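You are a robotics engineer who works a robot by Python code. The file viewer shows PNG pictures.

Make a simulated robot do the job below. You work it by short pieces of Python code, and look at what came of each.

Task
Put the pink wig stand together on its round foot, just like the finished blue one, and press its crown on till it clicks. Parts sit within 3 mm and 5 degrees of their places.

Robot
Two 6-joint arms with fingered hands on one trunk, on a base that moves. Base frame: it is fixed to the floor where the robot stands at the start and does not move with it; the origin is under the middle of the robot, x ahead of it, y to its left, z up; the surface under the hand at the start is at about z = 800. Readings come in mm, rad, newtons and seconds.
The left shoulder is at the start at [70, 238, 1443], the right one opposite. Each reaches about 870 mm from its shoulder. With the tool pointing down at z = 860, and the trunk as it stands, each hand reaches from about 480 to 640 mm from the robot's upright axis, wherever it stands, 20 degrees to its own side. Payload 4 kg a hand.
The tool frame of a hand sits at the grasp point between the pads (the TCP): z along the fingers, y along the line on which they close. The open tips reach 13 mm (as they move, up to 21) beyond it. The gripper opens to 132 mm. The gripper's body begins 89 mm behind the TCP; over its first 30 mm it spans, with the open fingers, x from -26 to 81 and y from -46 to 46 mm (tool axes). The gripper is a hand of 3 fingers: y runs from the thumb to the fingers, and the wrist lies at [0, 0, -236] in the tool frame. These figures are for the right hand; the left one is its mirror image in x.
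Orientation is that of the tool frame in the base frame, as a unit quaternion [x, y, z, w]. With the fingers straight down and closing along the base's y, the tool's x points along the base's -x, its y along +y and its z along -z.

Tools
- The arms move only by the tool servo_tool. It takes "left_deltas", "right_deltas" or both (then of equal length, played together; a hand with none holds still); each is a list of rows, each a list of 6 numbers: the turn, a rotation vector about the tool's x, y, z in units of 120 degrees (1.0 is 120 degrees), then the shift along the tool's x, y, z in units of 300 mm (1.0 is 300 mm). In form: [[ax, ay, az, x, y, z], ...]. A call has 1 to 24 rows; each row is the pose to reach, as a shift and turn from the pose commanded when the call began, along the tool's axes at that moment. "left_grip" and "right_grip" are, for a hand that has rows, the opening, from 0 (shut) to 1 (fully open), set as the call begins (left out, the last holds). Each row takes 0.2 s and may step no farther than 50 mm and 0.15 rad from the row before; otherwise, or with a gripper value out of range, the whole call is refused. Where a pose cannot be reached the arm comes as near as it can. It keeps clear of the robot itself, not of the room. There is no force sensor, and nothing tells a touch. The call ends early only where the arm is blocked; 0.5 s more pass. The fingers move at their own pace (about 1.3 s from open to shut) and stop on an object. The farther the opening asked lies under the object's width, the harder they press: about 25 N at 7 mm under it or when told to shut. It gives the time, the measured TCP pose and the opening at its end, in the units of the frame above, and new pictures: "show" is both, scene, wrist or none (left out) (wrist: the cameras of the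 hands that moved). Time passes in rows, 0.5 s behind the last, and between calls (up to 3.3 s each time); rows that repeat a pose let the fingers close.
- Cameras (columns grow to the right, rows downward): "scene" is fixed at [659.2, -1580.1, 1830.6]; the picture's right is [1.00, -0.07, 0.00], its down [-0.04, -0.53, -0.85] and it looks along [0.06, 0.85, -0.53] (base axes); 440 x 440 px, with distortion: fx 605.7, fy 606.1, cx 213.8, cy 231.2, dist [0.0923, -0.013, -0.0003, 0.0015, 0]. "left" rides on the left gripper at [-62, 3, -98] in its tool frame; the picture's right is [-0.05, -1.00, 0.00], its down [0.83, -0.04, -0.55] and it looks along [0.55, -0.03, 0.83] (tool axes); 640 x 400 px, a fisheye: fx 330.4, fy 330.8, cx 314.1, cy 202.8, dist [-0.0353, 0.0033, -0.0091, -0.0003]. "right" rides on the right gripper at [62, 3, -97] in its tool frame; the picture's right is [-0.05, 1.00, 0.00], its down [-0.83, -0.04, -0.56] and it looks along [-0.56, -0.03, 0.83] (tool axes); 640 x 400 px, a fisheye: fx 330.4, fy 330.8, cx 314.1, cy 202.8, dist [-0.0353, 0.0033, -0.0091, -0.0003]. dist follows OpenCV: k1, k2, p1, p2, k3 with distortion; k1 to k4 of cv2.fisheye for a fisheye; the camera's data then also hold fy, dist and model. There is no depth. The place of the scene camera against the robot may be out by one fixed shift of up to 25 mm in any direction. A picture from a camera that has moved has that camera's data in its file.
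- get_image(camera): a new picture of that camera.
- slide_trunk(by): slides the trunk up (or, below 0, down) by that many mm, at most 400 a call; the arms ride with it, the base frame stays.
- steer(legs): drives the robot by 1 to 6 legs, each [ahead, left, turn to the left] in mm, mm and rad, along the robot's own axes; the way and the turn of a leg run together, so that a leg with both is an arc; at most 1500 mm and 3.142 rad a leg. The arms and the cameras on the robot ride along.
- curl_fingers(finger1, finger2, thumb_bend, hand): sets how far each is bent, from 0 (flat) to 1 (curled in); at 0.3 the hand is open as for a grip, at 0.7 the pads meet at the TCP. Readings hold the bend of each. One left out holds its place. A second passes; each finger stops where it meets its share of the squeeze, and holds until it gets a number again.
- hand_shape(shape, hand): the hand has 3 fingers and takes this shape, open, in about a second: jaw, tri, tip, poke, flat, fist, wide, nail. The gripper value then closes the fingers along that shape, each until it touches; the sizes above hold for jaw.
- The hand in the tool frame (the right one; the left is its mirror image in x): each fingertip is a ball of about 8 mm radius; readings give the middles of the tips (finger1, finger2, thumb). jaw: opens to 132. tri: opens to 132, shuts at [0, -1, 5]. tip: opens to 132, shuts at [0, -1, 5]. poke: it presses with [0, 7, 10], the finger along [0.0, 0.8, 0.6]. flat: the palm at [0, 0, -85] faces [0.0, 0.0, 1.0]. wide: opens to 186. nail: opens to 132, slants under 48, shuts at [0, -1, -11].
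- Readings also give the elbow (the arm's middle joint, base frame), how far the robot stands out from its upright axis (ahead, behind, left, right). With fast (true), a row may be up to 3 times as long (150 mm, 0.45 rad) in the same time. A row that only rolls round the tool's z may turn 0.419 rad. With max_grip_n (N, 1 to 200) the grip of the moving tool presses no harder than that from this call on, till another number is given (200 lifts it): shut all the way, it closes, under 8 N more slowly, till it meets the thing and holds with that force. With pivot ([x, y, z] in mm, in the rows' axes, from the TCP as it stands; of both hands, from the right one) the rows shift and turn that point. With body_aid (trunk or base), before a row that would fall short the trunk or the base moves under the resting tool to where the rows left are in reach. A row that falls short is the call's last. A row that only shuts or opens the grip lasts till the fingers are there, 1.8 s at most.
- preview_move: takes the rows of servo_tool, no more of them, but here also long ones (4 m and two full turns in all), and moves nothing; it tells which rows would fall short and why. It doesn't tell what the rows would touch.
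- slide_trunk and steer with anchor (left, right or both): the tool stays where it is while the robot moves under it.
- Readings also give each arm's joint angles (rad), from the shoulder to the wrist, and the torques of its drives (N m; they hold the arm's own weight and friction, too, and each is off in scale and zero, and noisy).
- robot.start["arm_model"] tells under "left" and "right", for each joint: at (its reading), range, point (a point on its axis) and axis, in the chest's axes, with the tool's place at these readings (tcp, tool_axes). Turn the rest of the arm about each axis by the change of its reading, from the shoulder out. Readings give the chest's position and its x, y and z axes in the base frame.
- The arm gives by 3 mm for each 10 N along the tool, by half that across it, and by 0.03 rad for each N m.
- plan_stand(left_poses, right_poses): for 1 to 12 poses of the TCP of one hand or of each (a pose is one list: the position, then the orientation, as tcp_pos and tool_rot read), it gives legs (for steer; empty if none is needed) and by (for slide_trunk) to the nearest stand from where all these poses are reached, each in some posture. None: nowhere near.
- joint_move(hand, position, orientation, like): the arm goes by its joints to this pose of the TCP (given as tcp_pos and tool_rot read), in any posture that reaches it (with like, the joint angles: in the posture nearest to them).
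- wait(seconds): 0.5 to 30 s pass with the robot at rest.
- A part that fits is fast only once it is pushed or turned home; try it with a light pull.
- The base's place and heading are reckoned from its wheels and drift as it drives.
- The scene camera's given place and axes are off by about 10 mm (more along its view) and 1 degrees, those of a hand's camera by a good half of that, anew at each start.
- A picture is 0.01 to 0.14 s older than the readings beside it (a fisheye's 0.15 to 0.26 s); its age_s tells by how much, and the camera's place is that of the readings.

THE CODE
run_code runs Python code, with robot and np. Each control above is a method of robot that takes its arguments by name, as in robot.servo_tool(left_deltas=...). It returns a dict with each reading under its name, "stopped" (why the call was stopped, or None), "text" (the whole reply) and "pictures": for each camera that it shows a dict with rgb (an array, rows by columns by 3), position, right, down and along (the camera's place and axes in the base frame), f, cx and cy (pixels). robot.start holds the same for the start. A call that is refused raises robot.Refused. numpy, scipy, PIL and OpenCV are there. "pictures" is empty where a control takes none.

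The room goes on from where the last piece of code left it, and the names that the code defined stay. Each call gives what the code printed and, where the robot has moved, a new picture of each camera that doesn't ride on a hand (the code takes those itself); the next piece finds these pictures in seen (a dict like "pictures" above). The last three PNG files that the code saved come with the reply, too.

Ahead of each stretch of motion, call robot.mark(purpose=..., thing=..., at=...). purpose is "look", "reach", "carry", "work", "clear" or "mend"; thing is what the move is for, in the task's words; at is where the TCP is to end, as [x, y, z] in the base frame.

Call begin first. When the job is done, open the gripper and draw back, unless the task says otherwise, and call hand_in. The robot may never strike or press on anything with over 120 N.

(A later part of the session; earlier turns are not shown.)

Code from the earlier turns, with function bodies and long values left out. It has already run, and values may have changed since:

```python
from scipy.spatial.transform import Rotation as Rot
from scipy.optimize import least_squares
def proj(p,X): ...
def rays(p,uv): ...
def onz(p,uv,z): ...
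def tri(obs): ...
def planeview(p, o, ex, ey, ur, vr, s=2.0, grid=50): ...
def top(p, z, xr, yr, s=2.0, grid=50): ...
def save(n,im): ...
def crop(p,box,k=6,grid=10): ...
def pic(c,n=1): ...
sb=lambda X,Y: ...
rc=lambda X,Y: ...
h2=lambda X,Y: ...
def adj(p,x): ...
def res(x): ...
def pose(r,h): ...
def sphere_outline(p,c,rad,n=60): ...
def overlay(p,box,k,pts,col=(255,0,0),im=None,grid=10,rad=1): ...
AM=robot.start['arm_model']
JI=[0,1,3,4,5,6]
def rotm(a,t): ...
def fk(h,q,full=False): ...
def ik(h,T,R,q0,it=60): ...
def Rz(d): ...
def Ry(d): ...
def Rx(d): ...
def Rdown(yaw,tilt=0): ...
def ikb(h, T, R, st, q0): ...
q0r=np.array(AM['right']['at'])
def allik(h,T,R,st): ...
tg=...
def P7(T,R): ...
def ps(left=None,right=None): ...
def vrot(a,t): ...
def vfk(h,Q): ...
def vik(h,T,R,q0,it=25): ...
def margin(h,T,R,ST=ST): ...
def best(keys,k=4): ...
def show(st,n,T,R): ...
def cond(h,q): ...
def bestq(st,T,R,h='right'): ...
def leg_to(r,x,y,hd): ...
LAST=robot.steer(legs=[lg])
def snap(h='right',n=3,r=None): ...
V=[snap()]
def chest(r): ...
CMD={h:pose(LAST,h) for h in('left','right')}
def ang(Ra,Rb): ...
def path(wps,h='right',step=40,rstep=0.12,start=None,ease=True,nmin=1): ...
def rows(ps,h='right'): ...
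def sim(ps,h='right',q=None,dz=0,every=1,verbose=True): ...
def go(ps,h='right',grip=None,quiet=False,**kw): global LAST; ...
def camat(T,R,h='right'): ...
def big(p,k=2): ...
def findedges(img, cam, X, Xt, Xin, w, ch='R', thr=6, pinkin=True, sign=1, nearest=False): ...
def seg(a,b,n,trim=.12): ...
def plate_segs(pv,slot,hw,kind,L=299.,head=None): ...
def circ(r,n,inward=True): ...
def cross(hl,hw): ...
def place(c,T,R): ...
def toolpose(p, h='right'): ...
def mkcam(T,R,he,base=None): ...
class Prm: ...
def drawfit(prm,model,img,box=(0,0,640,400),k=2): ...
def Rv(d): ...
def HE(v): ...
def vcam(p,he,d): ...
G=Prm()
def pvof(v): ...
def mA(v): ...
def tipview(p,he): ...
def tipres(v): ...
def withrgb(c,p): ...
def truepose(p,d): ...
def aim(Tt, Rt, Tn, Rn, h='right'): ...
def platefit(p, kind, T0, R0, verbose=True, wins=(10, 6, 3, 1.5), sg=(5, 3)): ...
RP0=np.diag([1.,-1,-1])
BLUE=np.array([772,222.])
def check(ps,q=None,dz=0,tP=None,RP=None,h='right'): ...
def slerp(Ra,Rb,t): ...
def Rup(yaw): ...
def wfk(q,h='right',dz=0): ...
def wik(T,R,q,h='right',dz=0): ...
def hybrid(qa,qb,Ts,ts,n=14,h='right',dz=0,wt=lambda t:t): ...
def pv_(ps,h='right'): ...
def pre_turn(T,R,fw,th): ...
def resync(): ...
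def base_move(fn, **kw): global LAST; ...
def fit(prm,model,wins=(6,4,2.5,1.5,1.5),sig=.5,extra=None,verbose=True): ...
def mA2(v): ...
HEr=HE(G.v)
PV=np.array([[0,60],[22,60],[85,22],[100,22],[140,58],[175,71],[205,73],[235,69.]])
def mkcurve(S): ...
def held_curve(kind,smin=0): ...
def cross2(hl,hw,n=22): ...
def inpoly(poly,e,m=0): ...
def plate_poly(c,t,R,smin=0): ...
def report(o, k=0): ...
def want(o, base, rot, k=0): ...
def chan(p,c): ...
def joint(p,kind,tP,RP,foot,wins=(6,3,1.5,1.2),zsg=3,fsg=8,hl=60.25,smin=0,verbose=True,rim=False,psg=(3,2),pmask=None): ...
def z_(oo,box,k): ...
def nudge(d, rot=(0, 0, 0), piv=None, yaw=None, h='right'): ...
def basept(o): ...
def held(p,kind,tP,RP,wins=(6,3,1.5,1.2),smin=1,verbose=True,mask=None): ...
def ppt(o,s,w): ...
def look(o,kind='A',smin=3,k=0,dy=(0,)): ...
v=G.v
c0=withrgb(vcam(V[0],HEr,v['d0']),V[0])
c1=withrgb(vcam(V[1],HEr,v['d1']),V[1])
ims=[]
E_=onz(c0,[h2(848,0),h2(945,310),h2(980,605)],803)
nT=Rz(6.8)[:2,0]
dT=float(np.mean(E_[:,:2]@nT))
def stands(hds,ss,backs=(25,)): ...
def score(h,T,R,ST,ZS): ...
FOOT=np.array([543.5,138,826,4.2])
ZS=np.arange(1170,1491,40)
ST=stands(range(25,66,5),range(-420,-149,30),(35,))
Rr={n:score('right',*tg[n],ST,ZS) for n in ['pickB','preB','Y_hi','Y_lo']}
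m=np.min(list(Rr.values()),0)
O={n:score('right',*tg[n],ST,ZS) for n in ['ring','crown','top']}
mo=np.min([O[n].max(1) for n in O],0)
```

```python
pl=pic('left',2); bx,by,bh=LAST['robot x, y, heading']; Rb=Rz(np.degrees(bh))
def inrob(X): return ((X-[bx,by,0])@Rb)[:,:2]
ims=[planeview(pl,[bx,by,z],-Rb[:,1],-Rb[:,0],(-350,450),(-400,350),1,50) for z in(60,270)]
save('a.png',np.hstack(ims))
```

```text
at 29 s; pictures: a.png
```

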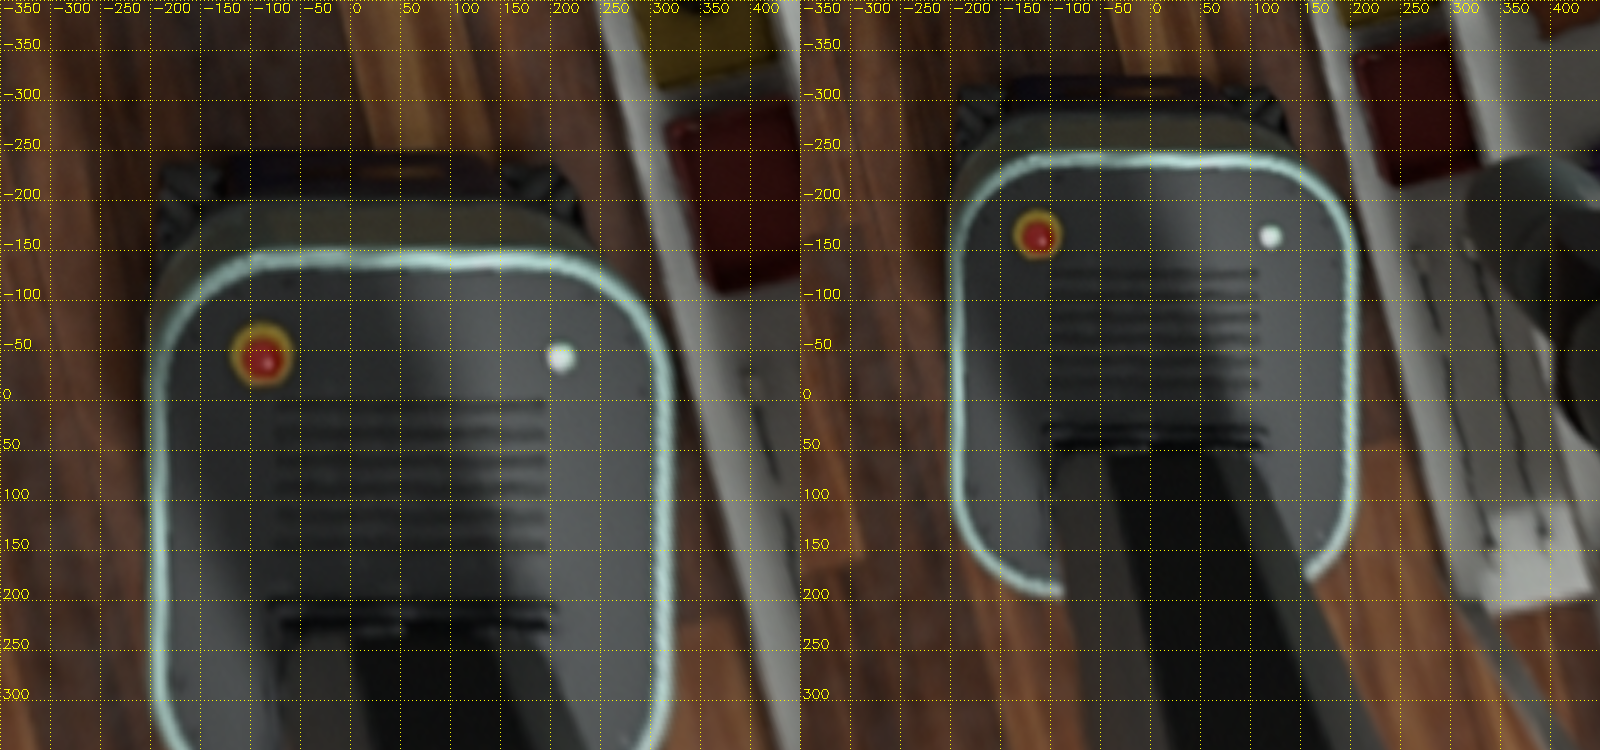

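```python
S1st=(30,-310,55.)
def from_stand(T,R,st):
    bx,by,bh=LAST['robot x, y, heading']; M=Rz(np.degrees(bh)-st[2]); return np.array([bx,by,0])+M@(np.array(T,float)-[st[0],st[1],0]),M@R
HP=np.array([[x,y,z,8] for x in(-20,20) for y in(-50,50) for z in(5,-40)]+[[x,y,-104,15] for x in(-15,70) for y in(-35,35)]+[[0,0,z,48] for z in(-140,-190,-236)])
def armpts(T,R,q,h='right',dz=0,hp=HP):
    c,Rc_=chest(LAST); J=fk(h,q,True)[2]@Rc_.T+c+[0,0,dz]
    return np.vstack([np.c_[hp[:,:3]@R.T+T,hp[:,3]],np.c_[seg(J[2],J[4],6,0),np.full(6,55)]])
def distA(Pn,foot=FOOT):
    l=(Pn[:,:3]-foot[:3])@Rz(foot[3]); d=np.c_[np.maximum(np.abs(l[:,0])-6,0),np.maximum(np.abs(l[:,1])-73,0),np.maximum(l[:,2]-282,0)]
    return (np.linalg.norm(d,axis=1)-Pn[:,3]).min()
def check2(ps,q=None,h='right',f=distA,dz=0,hp=HP):
    q=np.array(LAST[h+'_joint angles']) if q is None else q
    for i,(T,R) in enumerate(ps):
        qp=q; q,e=wik(T,R,q,h,dz); Pn=armpts(T,R,q,h,dz,hp); print(i,T.round(),q[JI],'e%.1f c%.0f dq%.2f'%(e,cond(h,q),np.abs(q-qp).max()),'clear %.0f low %.0f'%(f(Pn),(Pn[:,2]-Pn[:,3]).min()))
    return q
T0,R0=CMD['right']; qn=np.array(LAST['right_joint angles'])
Ta=T0+R0@[6,0,-42]; qa,e=wik(Ta,R0,qn); print(qa,e)
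TE,RE=from_stand([745,-375,925],Rdown(12),S1st); qb,e=wik(TE,RE,[0,.7,0,1.3,.8,-1.6,-1]); print(TE,qb,e)
wp=hybrid(qa,qb,[Ta,[515,55,925],[560,-20,940],[640,-55,935],TE],[0,.25,.5,.75,1],n=8); wp[-1]=(TE,RE)
PC=path(wp,start=(Ta,R0),step=48,rstep=.148,ease=False); print(len(PC)); check2(PC,qa); print(pv_([(Ta,R0)]+PC[1::2]))
```

```text
[ 0.35 -0.14  0.    0.73 -1.81 -1.53 -2.64] 0.02640147294432465
[712.43 -55.77 925.  ] [-0.48  1.48  0.    1.45  1.55 -1.08 -0.95] 0.01143487393620714
29
0 [498. 127. 902.] [ 0.31 -0.15  0.85 -1.74 -1.51 -2.6 ] e0.0 c93 dq0.12 clear 25 low 849
1 [499. 121. 904.] [ 0.27 -0.16  0.97 -1.67 -1.5  -2.56] e0.0 c109 dq0.12 clear 21 low 864
2 [500. 114. 907.] [ 0.23 -0.16  1.1  -1.59 -1.49 -2.53] e0.0 c125 dq0.12 clear 17 low 861
3 [502. 106. 910.] [ 0.18 -0.16  1.22 -1.52 -1.48 -2.49] e0.0 c139 dq0.12 clear 13 low 860
4 [503.  98. 912.] [ 0.14 -0.16  1.34 -1.43 -1.47 -2.45] e0.0 c153 dq0.12 clear 9 low 859
5 [505.  89. 915.] [ 0.1  -0.15  1.45 -1.35 -1.47 -2.4 ] e0.0 c166 dq0.11 clear 4 low 860
6 [507.  81. 918.] [ 0.05 -0.13  1.56 -1.26 -1.46 -2.35] e0.0 c178 dq0.11 clear -0 low 861
7 [510.  71. 921.] [-0.   -0.11  1.68 -1.16 -1.45 -2.3 ] e0.0 c190 dq0.12 clear -5 low 863
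8 [513.  60. 924.] [-0.07 -0.07  1.81 -1.04 -1.43 -2.24] e0.0 c202 dq0.13 clear -8 low 867
9 [518.  47. 927.] [-0.16  0.    1.94 -0.88 -1.4  -2.18] e0.0 c213 dq0.15 clear -6 low 873
10 [527.  25. 933.] [-0.3   0.15  2.09 -0.67 -1.38 -2.07] e0.0 c184 dq0.21 clear -2 low 881
11 [540.   3. 937.] [-0.46  0.43  2.21 -0.42 -1.34 -1.94] e0.0 c135 dq0.28 clear 20 low 887
12 [552. -12. 940.] [-0.57  0.71  2.25 -0.24 -1.31 -1.84] e0.0 c101 dq0.28 clear 32 low 890
13 [565. -24. 940.] [-0.66  0.97  2.27 -0.07 -1.3  -1.77] e0.0 c71 dq0.26 clear 42 low 891
14 [583. -36. 939.] [-0.73  1.26  2.25  0.13 -1.28 -1.66] e0.0 c39 dq0.29 clear 57 low 892
15 [605. -46. 938.] [-0.76  1.49  2.19  0.37 -1.24 -1.58] e0.0 c11 dq0.24 clear 73 low 895
16 [621. -51. 937.] [-0.74  1.55  2.13  0.52 -1.23 -1.51] e0.0 c3 dq0.16 clear 85 low 896
17 [632. -54. 936.] [-0.72  1.57  2.09  0.63 -1.21 -1.44] e0.1 c0 dq0.10 clear 84 low 896
18 [641. -55. 935.] [-0.67  1.54  2.04  0.71 -1.22 -1.4 ] e0.0 c4 dq0.08 clear 81 low 897
19 [649. -55. 934.] [-0.62  1.5   1.99  0.78 -1.24 -1.37] e0.0 c12 dq0.07 clear 74 low 898
20 [657. -55. 933.] [-0.58  1.5   1.93  0.86 -1.23 -1.32] e0.0 c14 dq0.08 clear 69 low 899
21 [664. -55. 932.] [-0.57  1.51  1.88  0.96 -1.2  -1.26] e0.0 c12 dq0.10 clear 68 low 901
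22 [672. -56. 931.] [-0.56  1.53  1.82  1.05 -1.17 -1.2 ] e0.0 c9 dq0.10 clear 71 low 903
23 [679. -56. 930.] [-0.56  1.54  1.75  1.15 -1.14 -1.15] e0.0 c7 dq0.10 clear 79 low 904
24 [687. -56. 929.] [-0.54  1.53  1.69  1.23 -1.13 -1.12] e0.0 c10 dq0.08 clear 90 low 906
25 [693. -56. 928.] [-0.51  1.51  1.63  1.31 -1.12 -1.08] e0.0 c13 dq0.08 clear 104 low 907
26 [700. -56. 927.] [-0.5   1.5   1.57  1.39 -1.11 -1.04] e0.0 c16 dq0.08 clear 119 low 909
27 [706. -56. 926.] [-0.49  1.49  1.51  1.47 -1.1  -1.  ] e0.0 c19 dq0.08 clear 134 low 910
28 [712. -56. 925.] [-0.48  1.48  1.45  1.55 -1.08 -0.95] e0.0 c21 dq0.08 clear 138 low 912
right hand would fall short: row 9, 10, 12, 13, 14, 15 (row 9: the arm can't take that pose from this posture; short by 5.0 mm and 0.017 rad; the last pose is in reach with the trunk moved by 50.0 mm; with body_aid the robot looks for a place from which the rows are in reach)
at 29 s; pictures: scene
```

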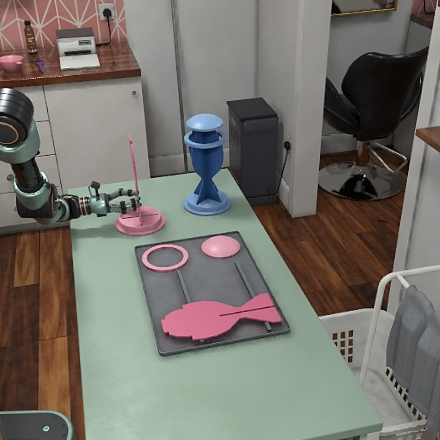

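```python
TE,RE=from_stand([760,-385,895],Rdown(9),S1st); qb,e=wik(TE,RE,[0,.7,0,1.3,.8,-1.6,-1]); print(TE,qb,e,cond('right',qb))
qm=qa+(qb-qa)*.25
wp=hybrid(qa,qm,[Ta,[496,70,915],[500,-5,935]],[0,.5,1],n=4)
PC=path([(T0+R0@[4,0,-12],R0),(Ta,R0)]+wp,step=40,rstep=.148); print(len(PC)); qq=check2(PC); print(pv_(PC))
Tm,Rm=PC[-1]
wp2=hybrid(qq,qb,[Tm,(Tm+TE)/2+[0,25,-5],TE],[0,.5,1],n=8)
check2(wp2,qq,f=lambda P_:0)
```

```text
[730.35 -57.7  895.  ] [-0.23  1.22  0.    1.31  1.29 -1.26 -1.02] 0.00048756683988781743 74.64699391082657
12
0 [522. 135. 899.] [ 0.36 -0.1   0.72 -1.78 -1.5  -2.63] e0.0 c75 dq0.03 clear 1 low 830
1 [497. 129. 900.] [ 0.32 -0.15  0.78 -1.79 -1.52 -2.63] e0.0 c83 dq0.06 clear 26 low 836
2 [497. 118. 903.] [ 0.27 -0.16  0.91 -1.73 -1.52 -2.6 ] e0.0 c101 dq0.13 clear 26 low 853
3 [497. 109. 905.] [ 0.23 -0.16  1.03 -1.66 -1.51 -2.56] e0.0 c117 dq0.12 clear 24 low 864
4 [496.  99. 908.] [ 0.19 -0.17  1.15 -1.59 -1.51 -2.52] e0.0 c131 dq0.12 clear 21 low 861
5 [496.  88. 910.] [ 0.14 -0.17  1.28 -1.52 -1.5  -2.49] e0.0 c146 dq0.12 clear 19 low 860
6 [496.  75. 914.] [ 0.08 -0.18  1.41 -1.45 -1.5  -2.45] e0.0 c161 dq0.13 clear 17 low 860
7 [496.  61. 917.] [ 0.03 -0.18  1.54 -1.38 -1.49 -2.41] e0.0 c175 dq0.13 clear 14 low 862
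8 [497.  46. 921.] [-0.04 -0.17  1.67 -1.29 -1.48 -2.37] e0.0 c188 dq0.13 clear 12 low 865
9 [497.  29. 926.] [-0.11 -0.16  1.81 -1.2  -1.47 -2.32] e0.0 c199 dq0.14 clear 18 low 869
10 [499.   7. 932.] [-0.2  -0.13  1.96 -1.1  -1.46 -2.27] e0.0 c207 dq0.15 clear 20 low 876
11 [500.  -5. 935.] [-0.25 -0.11  2.03 -1.04 -1.46 -2.23] e0.0 c201 dq0.07 clear 29 low 880
right hand would fall short: row 5, 6, 7, 8, 9, 10, 11, 12 (row 5: the arm would meet the robot's body; short by 7.0 mm and 0.105 rad; another posture of the arm reaches the last pose; with body_aid the robot looks for a place from which the rows are in reach)
0 [529.  -5. 928.] [-0.33  0.12  2.1  -0.75 -1.44 -2.08] e0.0 c183 dq0.29 clear 0 low 875
1 [558.  -5. 921.] [-0.4   0.4   2.12 -0.45 -1.41 -1.93] e0.0 c155 dq0.29 clear 0 low 871
2 [586.  -6. 915.] [-0.43  0.67  2.1  -0.16 -1.39 -1.78] e0.0 c129 dq0.29 clear 0 low 868
3 [615.  -6. 910.] [-0.42  0.88  2.03  0.13 -1.36 -1.63] e0.0 c109 dq0.29 clear 0 low 867
4 [644. -11. 905.] [-0.37  1.03  1.92  0.42 -1.34 -1.48] e0.0 c96 dq0.29 clear 0 low 867
5 [673. -23. 901.] [-0.32  1.13  1.76  0.71 -1.31 -1.32] e0.0 c88 dq0.29 clear 0 low 870
6 [702. -39. 898.] [-0.27  1.19  1.56  1.   -1.29 -1.17] e0.0 c81 dq0.29 clear 0 low 875
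7 [730. -58. 895.] [-0.23  1.22  1.31  1.29 -1.26 -1.02] e0.0 c75 dq0.29 clear 0 low 882
at 29 s; pictures: scene
```

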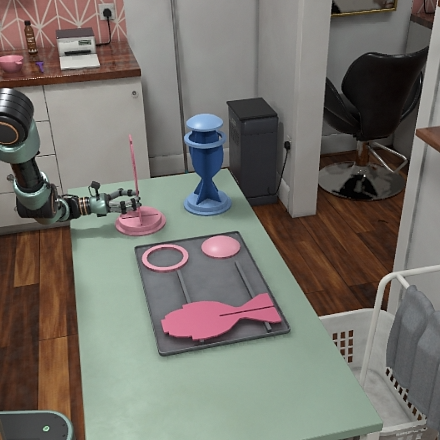

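```python
from scipy.optimize import minimize
from scipy.special import comb
def bez(C,t):
    n=len(C)-1; return sum(comb(n,i)*np.outer(t**i*(1-t)**(n-i),C[i]) for i in range(n+1))
def optpath(qa,qb,clear,hp=HP,h='right',nc=3,N=24,low=850,q2min=-.125,cmin=55,dz=0,init=None):
    c,Rc_=chest(LAST); c=c+[0,0,dz]; t=np.linspace(0,1,N+1); rg=np.array(AM[h]['range'])
    def Qof(x): 
        C=np.array([qa+(qb-qa)*k/(nc+1) for k in range(nc+2)]); C[1:-1][:,JI]+=x.reshape(nc,6); return bez(C,t)
    def res(x):
        Q=Qof(x); T,R,pts,ax=vfk(h,Q); cn=np.linalg.svd(np.cross(ax[:,:3],pts[:,4:5]-pts[:,:3]))[1][:,-1]
        T=T@Rc_.T+c; R=Rc_@R; J=pts@Rc_.T+c
        X=np.einsum('nij,pj->npi',R,hp[:,:3])+T[:,None]; Fa=J[:,2:3]+(J[:,4:5]-J[:,2:3])*np.linspace(0,1,5)[None,:,None]
        X=np.concatenate([X,Fa],1); rad=np.r_[hp[:,3],[55]*5]
        cl=clear(X.reshape(-1,3)).reshape(N+1,-1)-rad
        r=[np.diff(T,axis=0).ravel()/50,Rot.from_matrix(R[:-1].transpose(0,2,1)@R[1:]).as_rotvec().ravel()/.15,np.diff(Q,axis=0).ravel()/.35,
           np.minimum(cl[1:-1],0).ravel()/2,np.minimum((X[1:-1,:,2]-rad)-low,0).ravel()/5,np.minimum(Q[1:,1]-q2min,0)*100,np.minimum(cn-cmin,0)/5,
           np.minimum(np.minimum(Q-rg[:,0],rg[:,1]-Q)[:,JI]-.08,0).ravel()*50,np.minimum(np.abs(Q[:,5])-.35,0)*30]
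        return np.concatenate(r)
    s=least_squares(res,np.zeros(nc*6) if init is None else init,max_nfev=60)
    return [wfk(q,h,dz) for q in Qof(s.x)[1:]],Qof(s.x)
def boxdist(X,foot,half,top):
    l=(X-foot[:3])@Rz(foot[3]); d=np.c_[np.abs(l[:,0])-half[0],np.abs(l[:,1])-half[1],l[:,2]-top]
    return np.linalg.norm(np.maximum(d,0),axis=1)+np.minimum(d.max(1),0)
def bluedist(X): 
    d=np.c_[np.linalg.norm(X[:,:2]-BLUE,axis=1)-82,X[:,2]-1135]; return np.linalg.norm(np.maximum(d,0),axis=1)+np.minimum(d.max(1),0)
Ta=T0+R0@[6,0,-36]; qa,e=wik(Ta,R0,qn); print(qa)
wp,Q=optpath(qa,qb,lambda X:np.minimum(boxdist(X,FOOT,(6,73),282)-22,bluedist(X)-40)); wp[-1]=(TE,RE)
PC=path(wp[2::3],start=(Ta,R0),step=48,rstep=.149,ease=False); print(len(PC)); check2(PC,qa); print(pv_([(Ta,R0)]+PC[:23]))
```

```text
[ 0.35 -0.13  0.    0.73 -1.81 -1.52 -2.64]
26
0 [527.  92. 900.] [ 0.22 -0.09  0.94 -1.74 -1.51 -2.7 ] e0.0 c105 dq0.22 clear -3 low 836
1 [554.  54. 901.] [ 0.12 -0.04  1.1  -1.65 -1.52 -2.73] e0.0 c125 dq0.15 clear 1 low 843
2 [585.  18. 903.] [ 0.05  0.03  1.21 -1.54 -1.54 -2.75] e0.0 c140 dq0.12 clear -8 low 851
3 [620. -14. 906.] [-0.01  0.12  1.3  -1.41 -1.55 -2.74] e0.0 c150 dq0.13 clear 18 low 860
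4 [657. -41. 914.] [-0.08  0.23  1.39 -1.27 -1.56 -2.73] e0.0 c159 dq0.14 clear 37 low 874
5 [696. -66. 926.] [-0.14  0.36  1.47 -1.1  -1.57 -2.7 ] e0.0 c164 dq0.16 clear 53 low 888
6 [735. -85. 944.] [-0.2   0.52  1.54 -0.9  -1.6  -2.64] e0.0 c163 dq0.20 clear 54 low 902
7 [774. -91. 968.] [-0.22  0.71  1.6  -0.63 -1.64 -2.55] e0.0 c151 dq0.27 clear 50 low 923
8 [ 805.  -91. 1004.] [-0.24  0.92  1.65 -0.34 -1.69 -2.44] e0.0 c126 dq0.30 clear 50 low 956
9 [ 823.  -90. 1039.] [-0.26  1.13  1.68 -0.02 -1.73 -2.28] e0.0 c90 dq0.31 clear 57 low 989
10 [ 823.  -90. 1061.] [-0.27  1.27  1.7   0.21 -1.76 -2.13] e0.0 c64 dq0.23 clear 70 low 1010
11 [ 821.  -89. 1081.] [-0.24  1.35  1.7   0.38 -1.79 -2.02] e0.0 c47 dq0.17 clear 90 low 1028
12 [ 820.  -88. 1091.] [-0.16  1.35  1.66  0.45 -1.84 -1.96] e0.0 c47 dq0.08 clear 108 low 1039
13 [ 816.  -86. 1089.] [-0.07  1.31  1.62  0.48 -1.88 -1.91] e0.0 c57 dq0.09 clear 121 low 1038
14 [ 808.  -81. 1083.] [ 0.01  1.26  1.58  0.51 -1.91 -1.84] e0.0 c67 dq0.07 clear 130 low 1034
15 [ 796.  -73. 1074.] [ 0.06  1.23  1.55  0.56 -1.92 -1.75] e0.0 c74 dq0.09 clear 136 low 1027
16 [ 782.  -62. 1062.] [ 0.11  1.2   1.53  0.63 -1.92 -1.65] e0.0 c79 dq0.10 clear 140 low 1019
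17 [ 759.  -38. 1038.] [ 0.2   1.09  1.49  0.6  -1.94 -1.58] e0.0 c99 dq0.11 clear 123 low 1000
18 [ 733.  -11. 1010.] [ 0.27  0.98  1.44  0.57 -1.94 -1.52] e0.0 c116 dq0.11 clear 98 low 976
19 [706.  12. 979.] [ 0.29  0.9   1.4   0.59 -1.89 -1.44] e0.0 c124 dq0.08 clear 76 low 950
20 [679.  30. 945.] [ 0.29  0.83  1.37  0.61 -1.84 -1.37] e0.0 c129 dq0.07 clear 52 low 920
21 [651.  45. 910.] [ 0.28  0.75  1.33  0.62 -1.77 -1.32] e0.0 c132 dq0.07 clear 29 low 889
22 [641.  48. 893.] [ 0.24  0.77  1.32  0.71 -1.68 -1.21] e0.0 c130 dq0.11 clear 26 low 877
23 [668.  13. 893.] [ 0.1   0.92  1.35  0.91 -1.56 -1.08] e0.0 c119 dq0.19 clear 62 low 879
24 [698. -23. 894.] [-0.06  1.07  1.35  1.09 -1.42 -1.02] e0.0 c100 dq0.18 clear 107 low 880
25 [730. -58. 895.] [-0.23  1.22  1.31  1.29 -1.26 -1.02] e0.0 c75 dq0.20 clear 153 low 882
every row is in reach
at 29 s; pictures: scene
```

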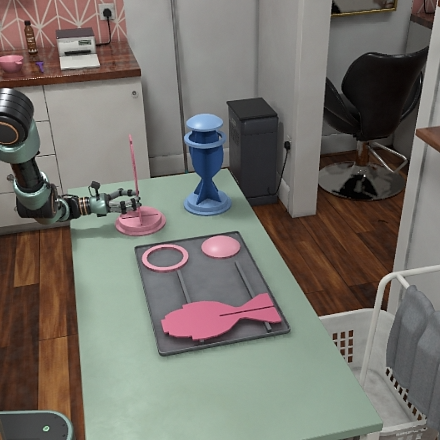

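```python
Ta=T0+R0@[6,0,-36]; qa,e=wik(Ta,R0,qn)
qm=qa+(qb-qa)*.27; qm[5]=-1.0
wp=hybrid(qa,qm,[Ta,[490,75,920],[505,-10,945]],[0,.5,1],n=4,wt=lambda t:t**.8)
PC=path([(T0+R0@[4,0,-12],R0),(Ta,R0)]+wp,step=35,rstep=.148); print(len(PC)); qq=check2(PC); print(pv_(PC))
Tm,Rm=PC[-1]
wp2=hybrid(qq,qb,[Tm,(Tm+TE)/2+[0,35,-15],TE],[0,.5,1],n=8)
check2(wp2,qq,f=lambda P_:0); print(pv_(PC[1::2]+wp2))
```

```text
12
0 [523. 135. 899.] [ 0.36 -0.1   0.72 -1.78 -1.49 -2.63] e0.0 c75 dq0.03 clear 0 low 830
1 [500. 130. 901.] [ 0.31 -0.14  0.82 -1.78 -1.5  -2.63] e0.0 c88 dq0.10 clear 25 low 840
2 [497. 124. 903.] [ 0.24 -0.16  0.97 -1.72 -1.46 -2.6 ] e0.0 c109 dq0.15 clear 27 low 859
3 [495. 119. 905.] [ 0.19 -0.17  1.11 -1.66 -1.42 -2.57] e0.0 c126 dq0.14 clear 26 low 862
4 [494. 113. 907.] [ 0.13 -0.18  1.24 -1.59 -1.38 -2.53] e0.0 c143 dq0.13 clear 25 low 859
5 [493. 106. 910.] [ 0.07 -0.18  1.38 -1.52 -1.34 -2.49] e0.0 c158 dq0.13 clear 24 low 858
6 [491.  95. 913.] [-0.   -0.19  1.52 -1.44 -1.29 -2.45] e0.0 c173 dq0.14 clear 23 low 858
7 [490.  81. 918.] [-0.09 -0.19  1.66 -1.36 -1.24 -2.41] e0.0 c187 dq0.15 clear 23 low 861
8 [491.  64. 923.] [-0.18 -0.17  1.8  -1.27 -1.19 -2.35] e0.0 c198 dq0.14 clear 21 low 865
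9 [493.  39. 931.] [-0.31 -0.13  1.96 -1.15 -1.12 -2.3 ] e0.0 c206 dq0.16 clear 20 low 872
10 [500.   6. 940.] [-0.49 -0.02  2.12 -1.02 -1.03 -2.25] e0.0 c181 dq0.18 clear 35 low 882
11 [505. -10. 945.] [-0.58  0.06  2.18 -0.97 -1.   -2.2 ] e0.0 c164 dq0.09 clear 42 low 886
right hand would fall short: row 5, 6, 7, 8, 9, 10, 11, 12 (row 5: the arm would meet the robot's body; short by 7.0 mm and 0.175 rad; another posture of the arm reaches the last pose; with body_aid the robot looks for a place from which the rows are in reach)
0 [533.  -4. 932.] [-0.6   0.37  2.17 -0.69 -1.03 -2.05] e0.0 c147 dq0.31 clear 0 low 875
1 [561.  -0. 920.] [-0.62  0.66  2.15 -0.4  -1.07 -1.91] e0.0 c122 dq0.29 clear 0 low 867
2 [590.   1. 911.] [-0.6   0.88  2.1  -0.12 -1.1  -1.76] e0.0 c101 dq0.28 clear 0 low 862
3 [618.   1. 905.] [-0.53  1.02  2.02  0.16 -1.13 -1.61] e0.0 c89 dq0.28 clear 0 low 861
4 [646.  -4. 901.] [-0.45  1.11  1.91  0.44 -1.16 -1.46] e0.0 c83 dq0.28 clear 0 low 862
5 [674. -17. 898.] [-0.37  1.17  1.77  0.72 -1.2  -1.32] e0.0 c80 dq0.28 clear 0 low 866
6 [702. -35. 896.] [-0.3   1.21  1.57  1.01 -1.23 -1.17] e0.0 c78 dq0.28 clear 0 low 873
7 [730. -58. 895.] [-0.23  1.22  1.31  1.29 -1.26 -1.02] e0.0 c75 dq0.28 clear 0 low 882
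right hand would fall short: row 3, 4, 5, 6 (row 3: the arm would meet the robot's body; short by 14.0 mm and 0.314 rad; another posture of the arm reaches the last pose; with body_aid the robot looks for a place from which the rows are in reach)
at 29 s; pictures: scene
```

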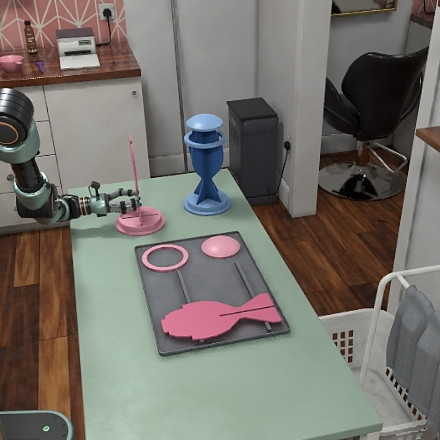

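```python
def distA(Pn,foot=FOOT):
    l=(Pn[:,:3]-foot[:3])@Rz(foot[3]); S=np.arange(18,301,6.); W=np.interp(S,[0,22,85,100,140,175,205,235,236,288,300],[60,60,22,22,58,71,73,69,55,36,25])
    d=np.sqrt(np.maximum(np.abs(l[:,0,None])-6,0)**2+np.maximum(np.abs(l[:,1,None])-W,0)**2+(l[:,2,None]-(S-18))**2).min(1)
    return (d-Pn[:,3]).min()
Ro=lambda y,p,r: Rz(y)@Ry(p)@Rup(0)@Rz(r)
wp=[(T0+R0@[4,0,-12],R0),(T0+R0@[6,0,-34],R0),([494,105,908],Ro(18,8,4)),([500,50,915],Ro(30,18,12)),([535,-15,925],Ro(32,28,25))]
PC=path(wp,step=35,rstep=.148); print(len(PC)); qq=check2(PC,f=distA); print(pv_(PC))
Tm,Rm=PC[-1]
wp2=hybrid(qq,qb,[Tm,(Tm+TE)/2+[0,35,-15],TE],[0,.5,1],n=8)
check2(wp2,qq,f=lambda P_:0); print(pv_(PC[1::2]+wp2))
```

```text
9
0 [525. 135. 899.] [ 0.36 -0.1   0.72 -1.78 -1.49 -2.63] e0.0 c74 dq0.02 clear 7 low 830
1 [500. 129. 902.] [ 0.25 -0.14  0.9  -1.8  -1.45 -2.71] e0.0 c99 dq0.18 clear 28 low 841
2 [495. 117. 905.] [ 0.08 -0.16  1.2  -1.76 -1.28 -2.83] e0.0 c138 dq0.31 clear 30 low 865
3 [494. 104. 908.] [-0.06 -0.16  1.44 -1.66 -1.13 -2.93] e0.0 c165 dq0.23 clear 33 low 876
4 [495.  84. 911.] [-0.2  -0.13  1.65 -1.52 -0.99 -3.  ] e3.1 c187 dq0.21 clear 42 low 877
5 [499.  54. 914.] [-0.35 -0.08  1.85 -1.31 -0.92 -3.  ] e17.2 c205 dq0.20 clear 43 low 877
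6 [509.  24. 919.] [-0.45  0.01  1.99 -1.1  -0.94 -3.  ] e19.4 c216 dq0.21 clear 33 low 878
7 [526.  -2. 923.] [-0.53  0.15  2.09 -0.91 -1.03 -3.  ] e6.6 c183 dq0.20 clear 30 low 879
8 [535. -15. 925.] [-0.57  0.25  2.14 -0.81 -1.08 -2.97] e0.0 c166 dq0.10 clear 38 low 880
right hand would fall short: row 6, 7, 8, 9 (row 6: joint 6 at its end (1 is at the shoulder); short by 20.0 mm and 0.087 rad; another posture of the arm reaches the last pose; with body_aid the robot looks for a place from which the rows are in reach)
0 [559.  -7. 914.] [-0.57  0.49  2.12 -0.55 -1.1  -2.73] e0.0 c146 dq0.26 clear 0 low 865
1 [584.  -3. 904.] [-0.56  0.7   2.09 -0.29 -1.12 -2.48] e0.0 c126 dq0.26 clear 0 low 854
2 [608.  -2. 898.] [-0.53  0.87  2.03 -0.02 -1.15 -2.24] e0.0 c110 dq0.26 clear 0 low 849
3 [633.  -1. 895.] [-0.47  0.99  1.96  0.24 -1.17 -2.  ] e0.0 c99 dq0.26 clear 0 low 852
4 [657.  -6. 895.] [-0.4   1.09  1.85  0.5  -1.19 -1.75] e0.0 c91 dq0.26 clear 0 low 859
5 [682. -18. 895.] [-0.34  1.15  1.71  0.76 -1.22 -1.51] e0.0 c85 dq0.26 clear 0 low 864
6 [706. -36. 895.] [-0.28  1.2   1.54  1.03 -1.24 -1.27] e0.0 c80 dq0.26 clear 0 low 873
7 [730. -58. 895.] [-0.23  1.22  1.31  1.29 -1.26 -1.02] e0.0 c75 dq0.26 clear 0 low 882
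right hand would fall short: row 3, 4 (row 3: joint 6 at its end (1 is at the shoulder); short by 16.0 mm and 0.087 rad; another posture of the arm reaches the last pose; with body_aid the robot looks for a place from which the rows are in reach)
at 29 s; pictures: scene
```

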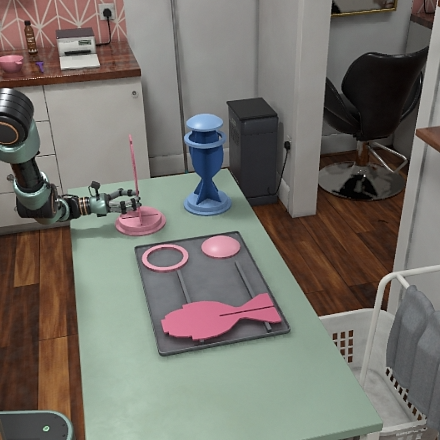

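```python
wp=[(T0+R0@[4,0,-10],R0),(T0+R0@[6,0,-30],R0@Rz(2)),([503,105,908],Ro(18,8,16)),([511,50,918],Ro(28,18,40)),([545,-15,930],Ro(28,28,58))]
PC=path(wp,step=35,rstep=.148); PC=[(T0+R0@[4,0,0],R0)]*2+PC; print(len(PC)); qq=check2(PC,f=distA); t=pv_(PC); print(t)
cl=[distA(armpts(T,R,qq)[:12]) for T,R in PC[4:]]; print(min(cl))
if t.startswith('every') and min(cl)>12:
    robot.mark(purpose='clear',thing='pink plate with the slot at its top',at=[545,-15,930])
    go(PC[:4],grip=0.58); V.append(snap()); VA=V[-1]; save('a.png',big(V[-1]))
    print(LAST['right_fingertips'])
```

```text
13
0 [540. 136. 900.] [ 0.37 -0.07  0.71 -1.76 -1.47 -2.63] e0.0 c74 dq0.01 clear 3 low 831
1 [540. 136. 900.] [ 0.37 -0.07  0.71 -1.76 -1.47 -2.63] e0.0 c74 dq0.00 clear 3 low 831
2 [525. 135. 899.] [ 0.36 -0.1   0.72 -1.78 -1.49 -2.63] e0.0 c75 dq0.03 clear 6 low 831
3 [507. 130. 902.] [ 0.27 -0.13  0.87 -1.79 -1.45 -2.62] e0.0 c96 dq0.16 clear 21 low 840
4 [504. 119. 904.] [ 0.12 -0.14  1.15 -1.75 -1.31 -2.67] e0.0 c131 dq0.27 clear 26 low 860
5 [503. 109. 907.] [-0.01 -0.14  1.36 -1.68 -1.18 -2.71] e0.0 c157 dq0.21 clear 29 low 867
6 [503.  98. 910.] [-0.12 -0.13  1.53 -1.58 -1.07 -2.72] e0.0 c175 dq0.17 clear 30 low 866
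7 [505.  83. 912.] [-0.21 -0.1   1.67 -1.47 -0.99 -2.69] e0.0 c189 dq0.14 clear 28 low 864
8 [508.  66. 915.] [-0.29 -0.07  1.78 -1.36 -0.96 -2.65] e0.0 c199 dq0.11 clear 23 low 863
9 [512.  46. 919.] [-0.35 -0.03  1.88 -1.23 -0.96 -2.6 ] e0.0 c208 dq0.12 clear 16 low 864
10 [522.  24. 923.] [-0.42  0.04  1.98 -1.08 -1.02 -2.55] e0.0 c214 dq0.16 clear 14 low 866
11 [537.  -2. 928.] [-0.49  0.16  2.08 -0.9  -1.11 -2.46] e0.0 c185 dq0.18 clear 24 low 870
12 [545. -15. 930.] [-0.53  0.25  2.13 -0.81 -1.15 -2.39] e0.0 c167 dq0.09 clear 34 low 873
every row is in reach
13.703739820089986
t 29.9 stopped None {"right joints allow a turn about the tool's z of": [5.585, -0.349]} tcp [505.4 129.1 899.3] err [-1.22 -0.43 -2.27] rot [ 0.04  0.24 -0.08] gap 75.9 chestz 1348.9
[[12.1, 45.8, 6.0], [-12.1, 45.2, 5.1], [0.1, -47.0, 4.3]]
at 30 s; pictures: scene, a.png
```

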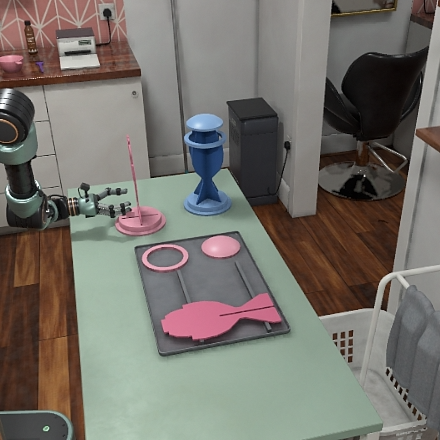

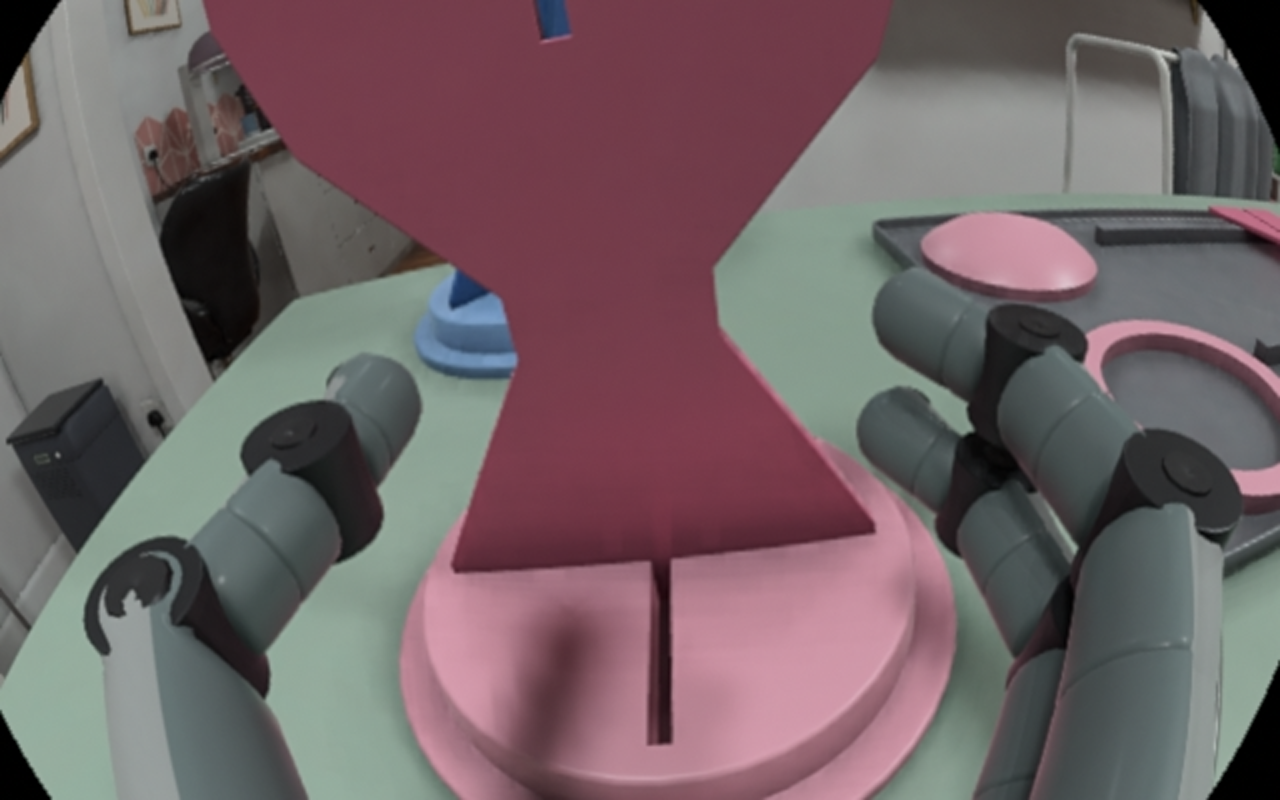

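```python
def Aworld(foot,lean,dx=0):
    Rf=Rz(foot[3]); Rp=Rf@Ry(lean)@Rup(0)@RP0; base=foot[:3]+Rf@[dx,0,-18]; return base+Rp@[0,0,2.5],Rp   # near (-x) face
H=Prm(); H.add('foot',FOOT,[5,5,3,1]); H.add('lean',[-1.5,0],[2,.3]); H.add('d',[0,0],.2); H.add('fr',69.15,.2)
T_,R_=toolpose(VA)
hcA=mkcurve([x for sg in(1,-1) for x in[([86,sg*22],[99,sg*22],8,[0,-sg]),([101,sg*22.9],[140,sg*58],20,[0,-sg]),([140,sg*58],[175,sg*71],20,[0,-sg]),([175,sg*71],[205,sg*73],10,[0,-sg])]]+[([150,-2],[150,2],3,[-1,0])])
def mS(v):
    c=mkcam(T_,Rv([*v['d'],0])@R_,HEr); t,R=Aworld(v['foot'],*v['lean']); out=lambda e:~inpoly(plate_poly(c,t,R,18.5),e,-1)
    return [(VA,c,place(hcA,t,R),dict(ch='C',thr=3)),(VA,c,place(cross2(60.25,2.75),v['foot'][:3],Rz(v['foot'][3])),dict(ch='L',mask=out,thr=8)),
            (VA,c,place(circ(v['fr'][0],150),v['foot'][:3],np.eye(3)),dict(ch='L',mask=out,thr=2.5))]
fit(H,mS,wins=(6,4,2,1.5),sig=.3); save('a.png',drawfit(H,mS,VA))
go(PC[4:]); V.append(snap()); save('b.png',big(V[-1]))
```

```text
edges 267 rms 0.3231866243053875
  foot [544.41 139.06 824.81   4.04] +- [0.12 0.02 0.09 0.05]
  lean [-1.77  0.01] +- [0.12 0.2 ]
  d [0.49 0.19] +- [0.02 0.1 ]
  fr [69.25] +- [0.04]
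t 32.2 stopped None {"right joints allow a turn about the tool's z of": [5.236, -0.524]} tcp [547.1 -17.8 929.5] err [ 2.1 -2.8 -0.5] rot [ 0.5  -0.07  0.03] gap 75.8 chestz 1348.6
at 32 s; pictures: scene, a.png, b.png
```

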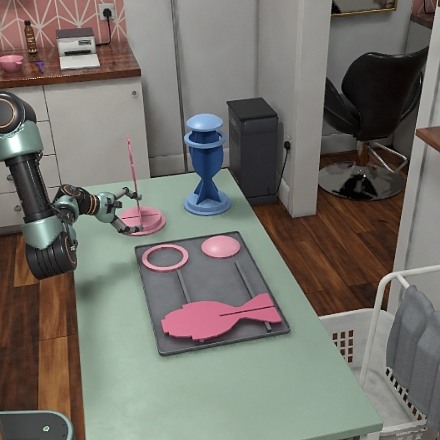

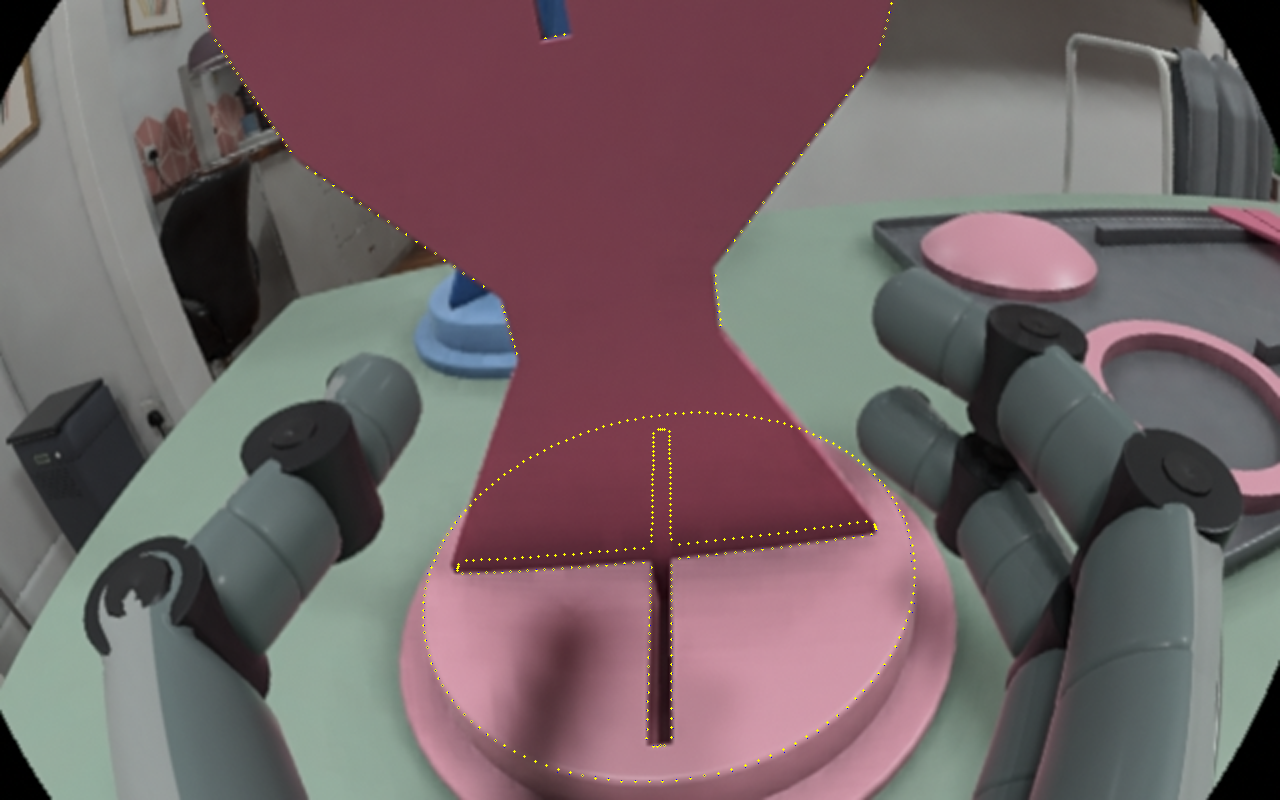

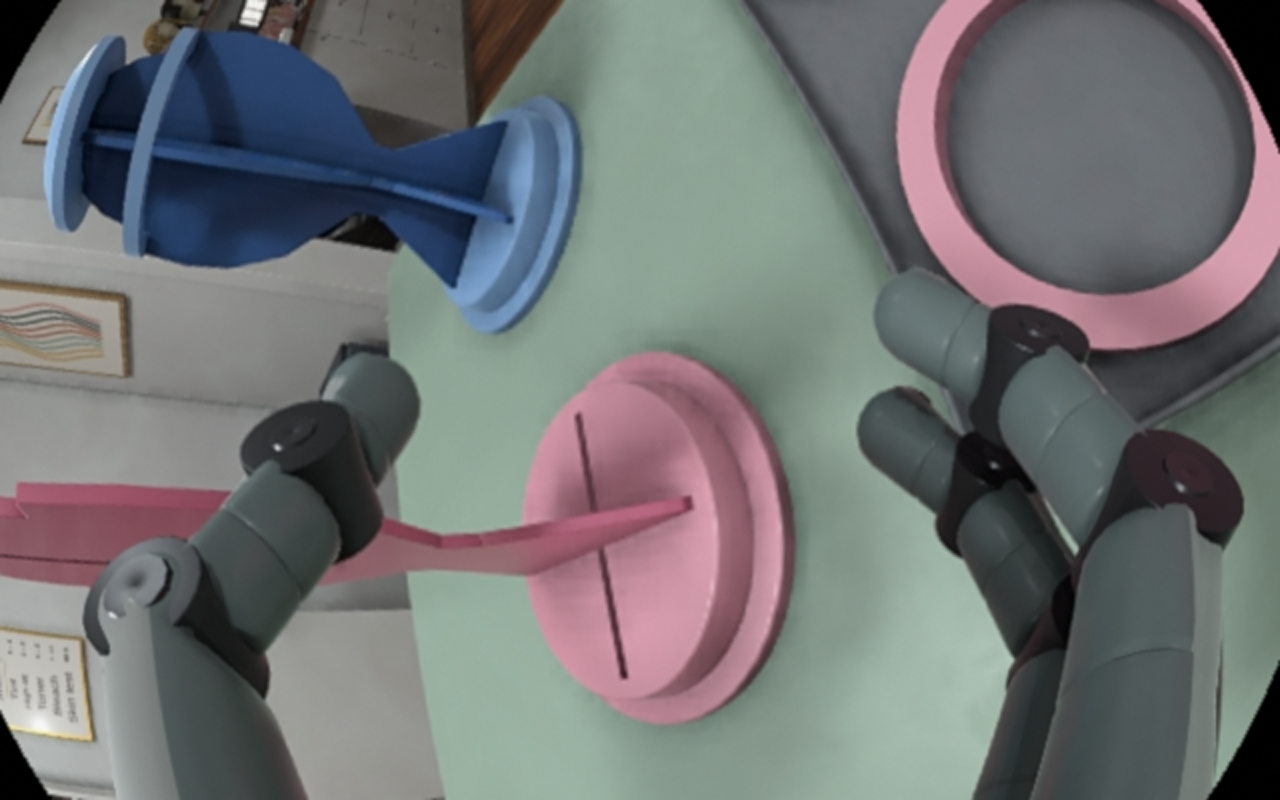

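```python
VB=V[-1]; LEAN=-1.77; FOOT=H.v['foot'].copy()
lg=leg_to(LAST,*S1st); print(lg)
robot.mark(purpose='reach',thing='pink plate with the slot at its base',at=[800,-401,827])
base_move(robot.steer,legs=[lg]); V.append(snap()); save('a.png',big(V[-1]))
qn=np.array(LAST['right_joint angles']); Tm,Rm=CMD['right']
TE,RE=np.array([775,-390,885.]),Rdown(8); qb,e=wik(TE,RE,[0,.7,0,1.3,.8,-1.6,-1]); print(qb,e)
wp2=hybrid(qn,qb,[Tm,(Tm+TE)/2+[15,25,0],TE],[0,.5,1],n=6); wp2[-1]=(TE,RE)
PC=path(wp2,step=45,rstep=.148); print(len(PC)); check2(PC,f=distA); print(pv_(PC))
```

```text
[11.123305408090669, 24.35658168898728, -0.4810689114031188]
t 33.9 None {} [30.0, -305.1, 0.97] [33.3, -306.1, 1347.2] tcp [613.5, -257.9, 929.5] cmd [ 614.95 -252.42  928.6 ]
[-0.16  1.17  0.    1.21  1.25 -1.28 -1.08] 0.0016634203456053827
17
0 [ 631. -256.  925.] [-0.53  0.39  2.13 -0.66 -1.17 -2.3 ] e0.0 c156 dq0.16 clear 281 low 869
1 [ 660. -266.  919.] [-0.56  0.68  2.11 -0.38 -1.17 -2.08] e0.0 c126 dq0.29 clear 299 low 865
2 [ 683. -278.  914.] [-0.55  0.89  2.07 -0.11 -1.19 -1.93] e0.0 c105 dq0.26 clear 309 low 863
3 [ 698. -287.  910.] [-0.53  0.99  2.02  0.07 -1.2  -1.82] e0.0 c94 dq0.19 clear 314 low 862
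4 [ 709. -296.  907.] [-0.49  1.05  1.97  0.21 -1.21 -1.73] e0.0 c89 dq0.13 clear 314 low 862
5 [ 719. -304.  904.] [-0.46  1.08  1.92  0.33 -1.22 -1.65] e0.0 c87 dq0.12 clear 316 low 863
6 [ 727. -312.  902.] [-0.43  1.11  1.87  0.44 -1.23 -1.58] e0.0 c85 dq0.12 clear 320 low 863
7 [ 734. -320.  900.] [-0.39  1.13  1.81  0.55 -1.24 -1.51] e0.0 c85 dq0.11 clear 327 low 863
8 [ 741. -328.  898.] [-0.36  1.15  1.75  0.65 -1.24 -1.45] e0.0 c84 dq0.10 clear 336 low 863
9 [ 747. -337.  896.] [-0.33  1.16  1.69  0.74 -1.25 -1.4 ] e0.0 c85 dq0.09 clear 347 low 864
10 [ 752. -345.  894.] [-0.3   1.17  1.62  0.83 -1.25 -1.34] e0.0 c85 dq0.09 clear 361 low 865
11 [ 757. -353.  892.] [-0.28  1.17  1.55  0.91 -1.26 -1.29] e0.0 c85 dq0.08 clear 376 low 866
12 [ 762. -362.  890.] [-0.25  1.18  1.48  0.99 -1.26 -1.24] e0.0 c85 dq0.08 clear 393 low 867
13 [ 766. -370.  889.] [-0.22  1.18  1.41  1.07 -1.27 -1.19] e0.0 c84 dq0.08 clear 411 low 868
14 [ 770. -378.  887.] [-0.2   1.18  1.33  1.14 -1.27 -1.15] e0.0 c83 dq0.08 clear 430 low 870
15 [ 773. -386.  886.] [-0.18  1.17  1.25  1.22 -1.28 -1.1 ] e0.0 c81 dq0.08 clear 438 low 871
16 [ 775. -390.  885.] [-0.16  1.17  1.21  1.25 -1.28 -1.08] e0.0 c80 dq0.04 clear 440 low 872
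every row is in reach
at 34 s; pictures: scene, a.png
```

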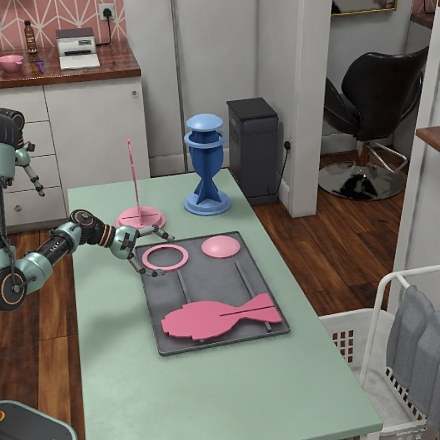

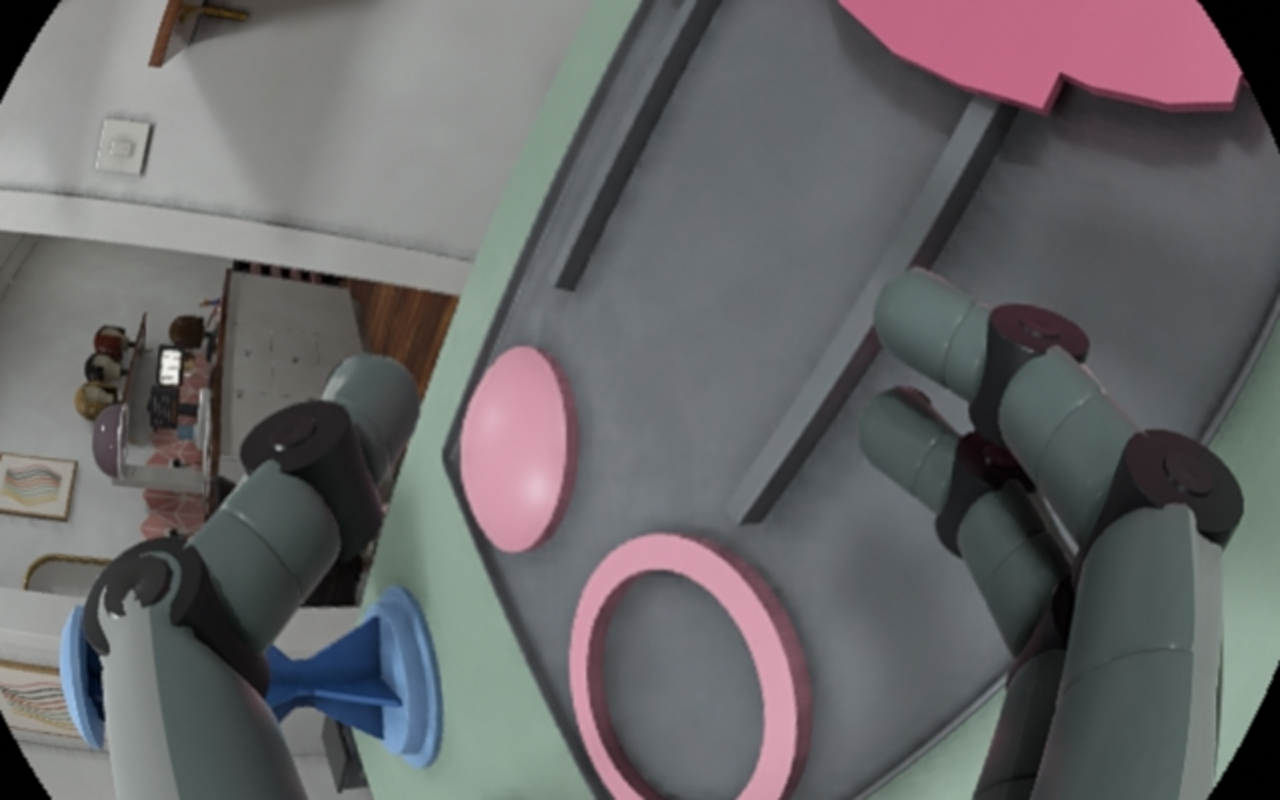

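```python
VC=V[-1]
Tn,Rn=toolpose(VC); CMD['right']=(Tn+[0,1,-1],Rn)
PC=path(wp2,step=45,rstep=.148)
go(PC); V.append(snap()); VD=V[-1]
T_,R_=toolpose(VD); tB0=R_.T@(np.array([891,-392,826.8])-T_); RB0=R_.T@Rz(186.8)
PVfit=PV
tB,RB,im=platefit(VD,'B',tB0,RB0,wins=(20,14,8,4,2,1.5),sg=(12,2)); save('a.png',im)
print(T_+R_@tB,np.degrees(Rot.from_matrix(R_@RB@Rz(-180)).as_rotvec()))
```

```text
t 38.0 stopped None {"right joints allow a turn about the tool's z of": [4.014, -1.92]} tcp [ 774.6 -390.2  886.1] err [-0.4 -0.2  1.1] rot [-0.02  0.23  0.15] gap 75.9 chestz 1348.3
edges 144 rms 0.27071859420551375
  t [-116.5   -11.09   58.39] +- [0.15 0.07 0.17]
  r [ 0.14 -0.05 -0.64] +- [0.14 0.06 0.04]
[ 891.96 -384.64  827.01] [-0.14 -0.06  7.44]
at 38 s; pictures: scene, a.png
```

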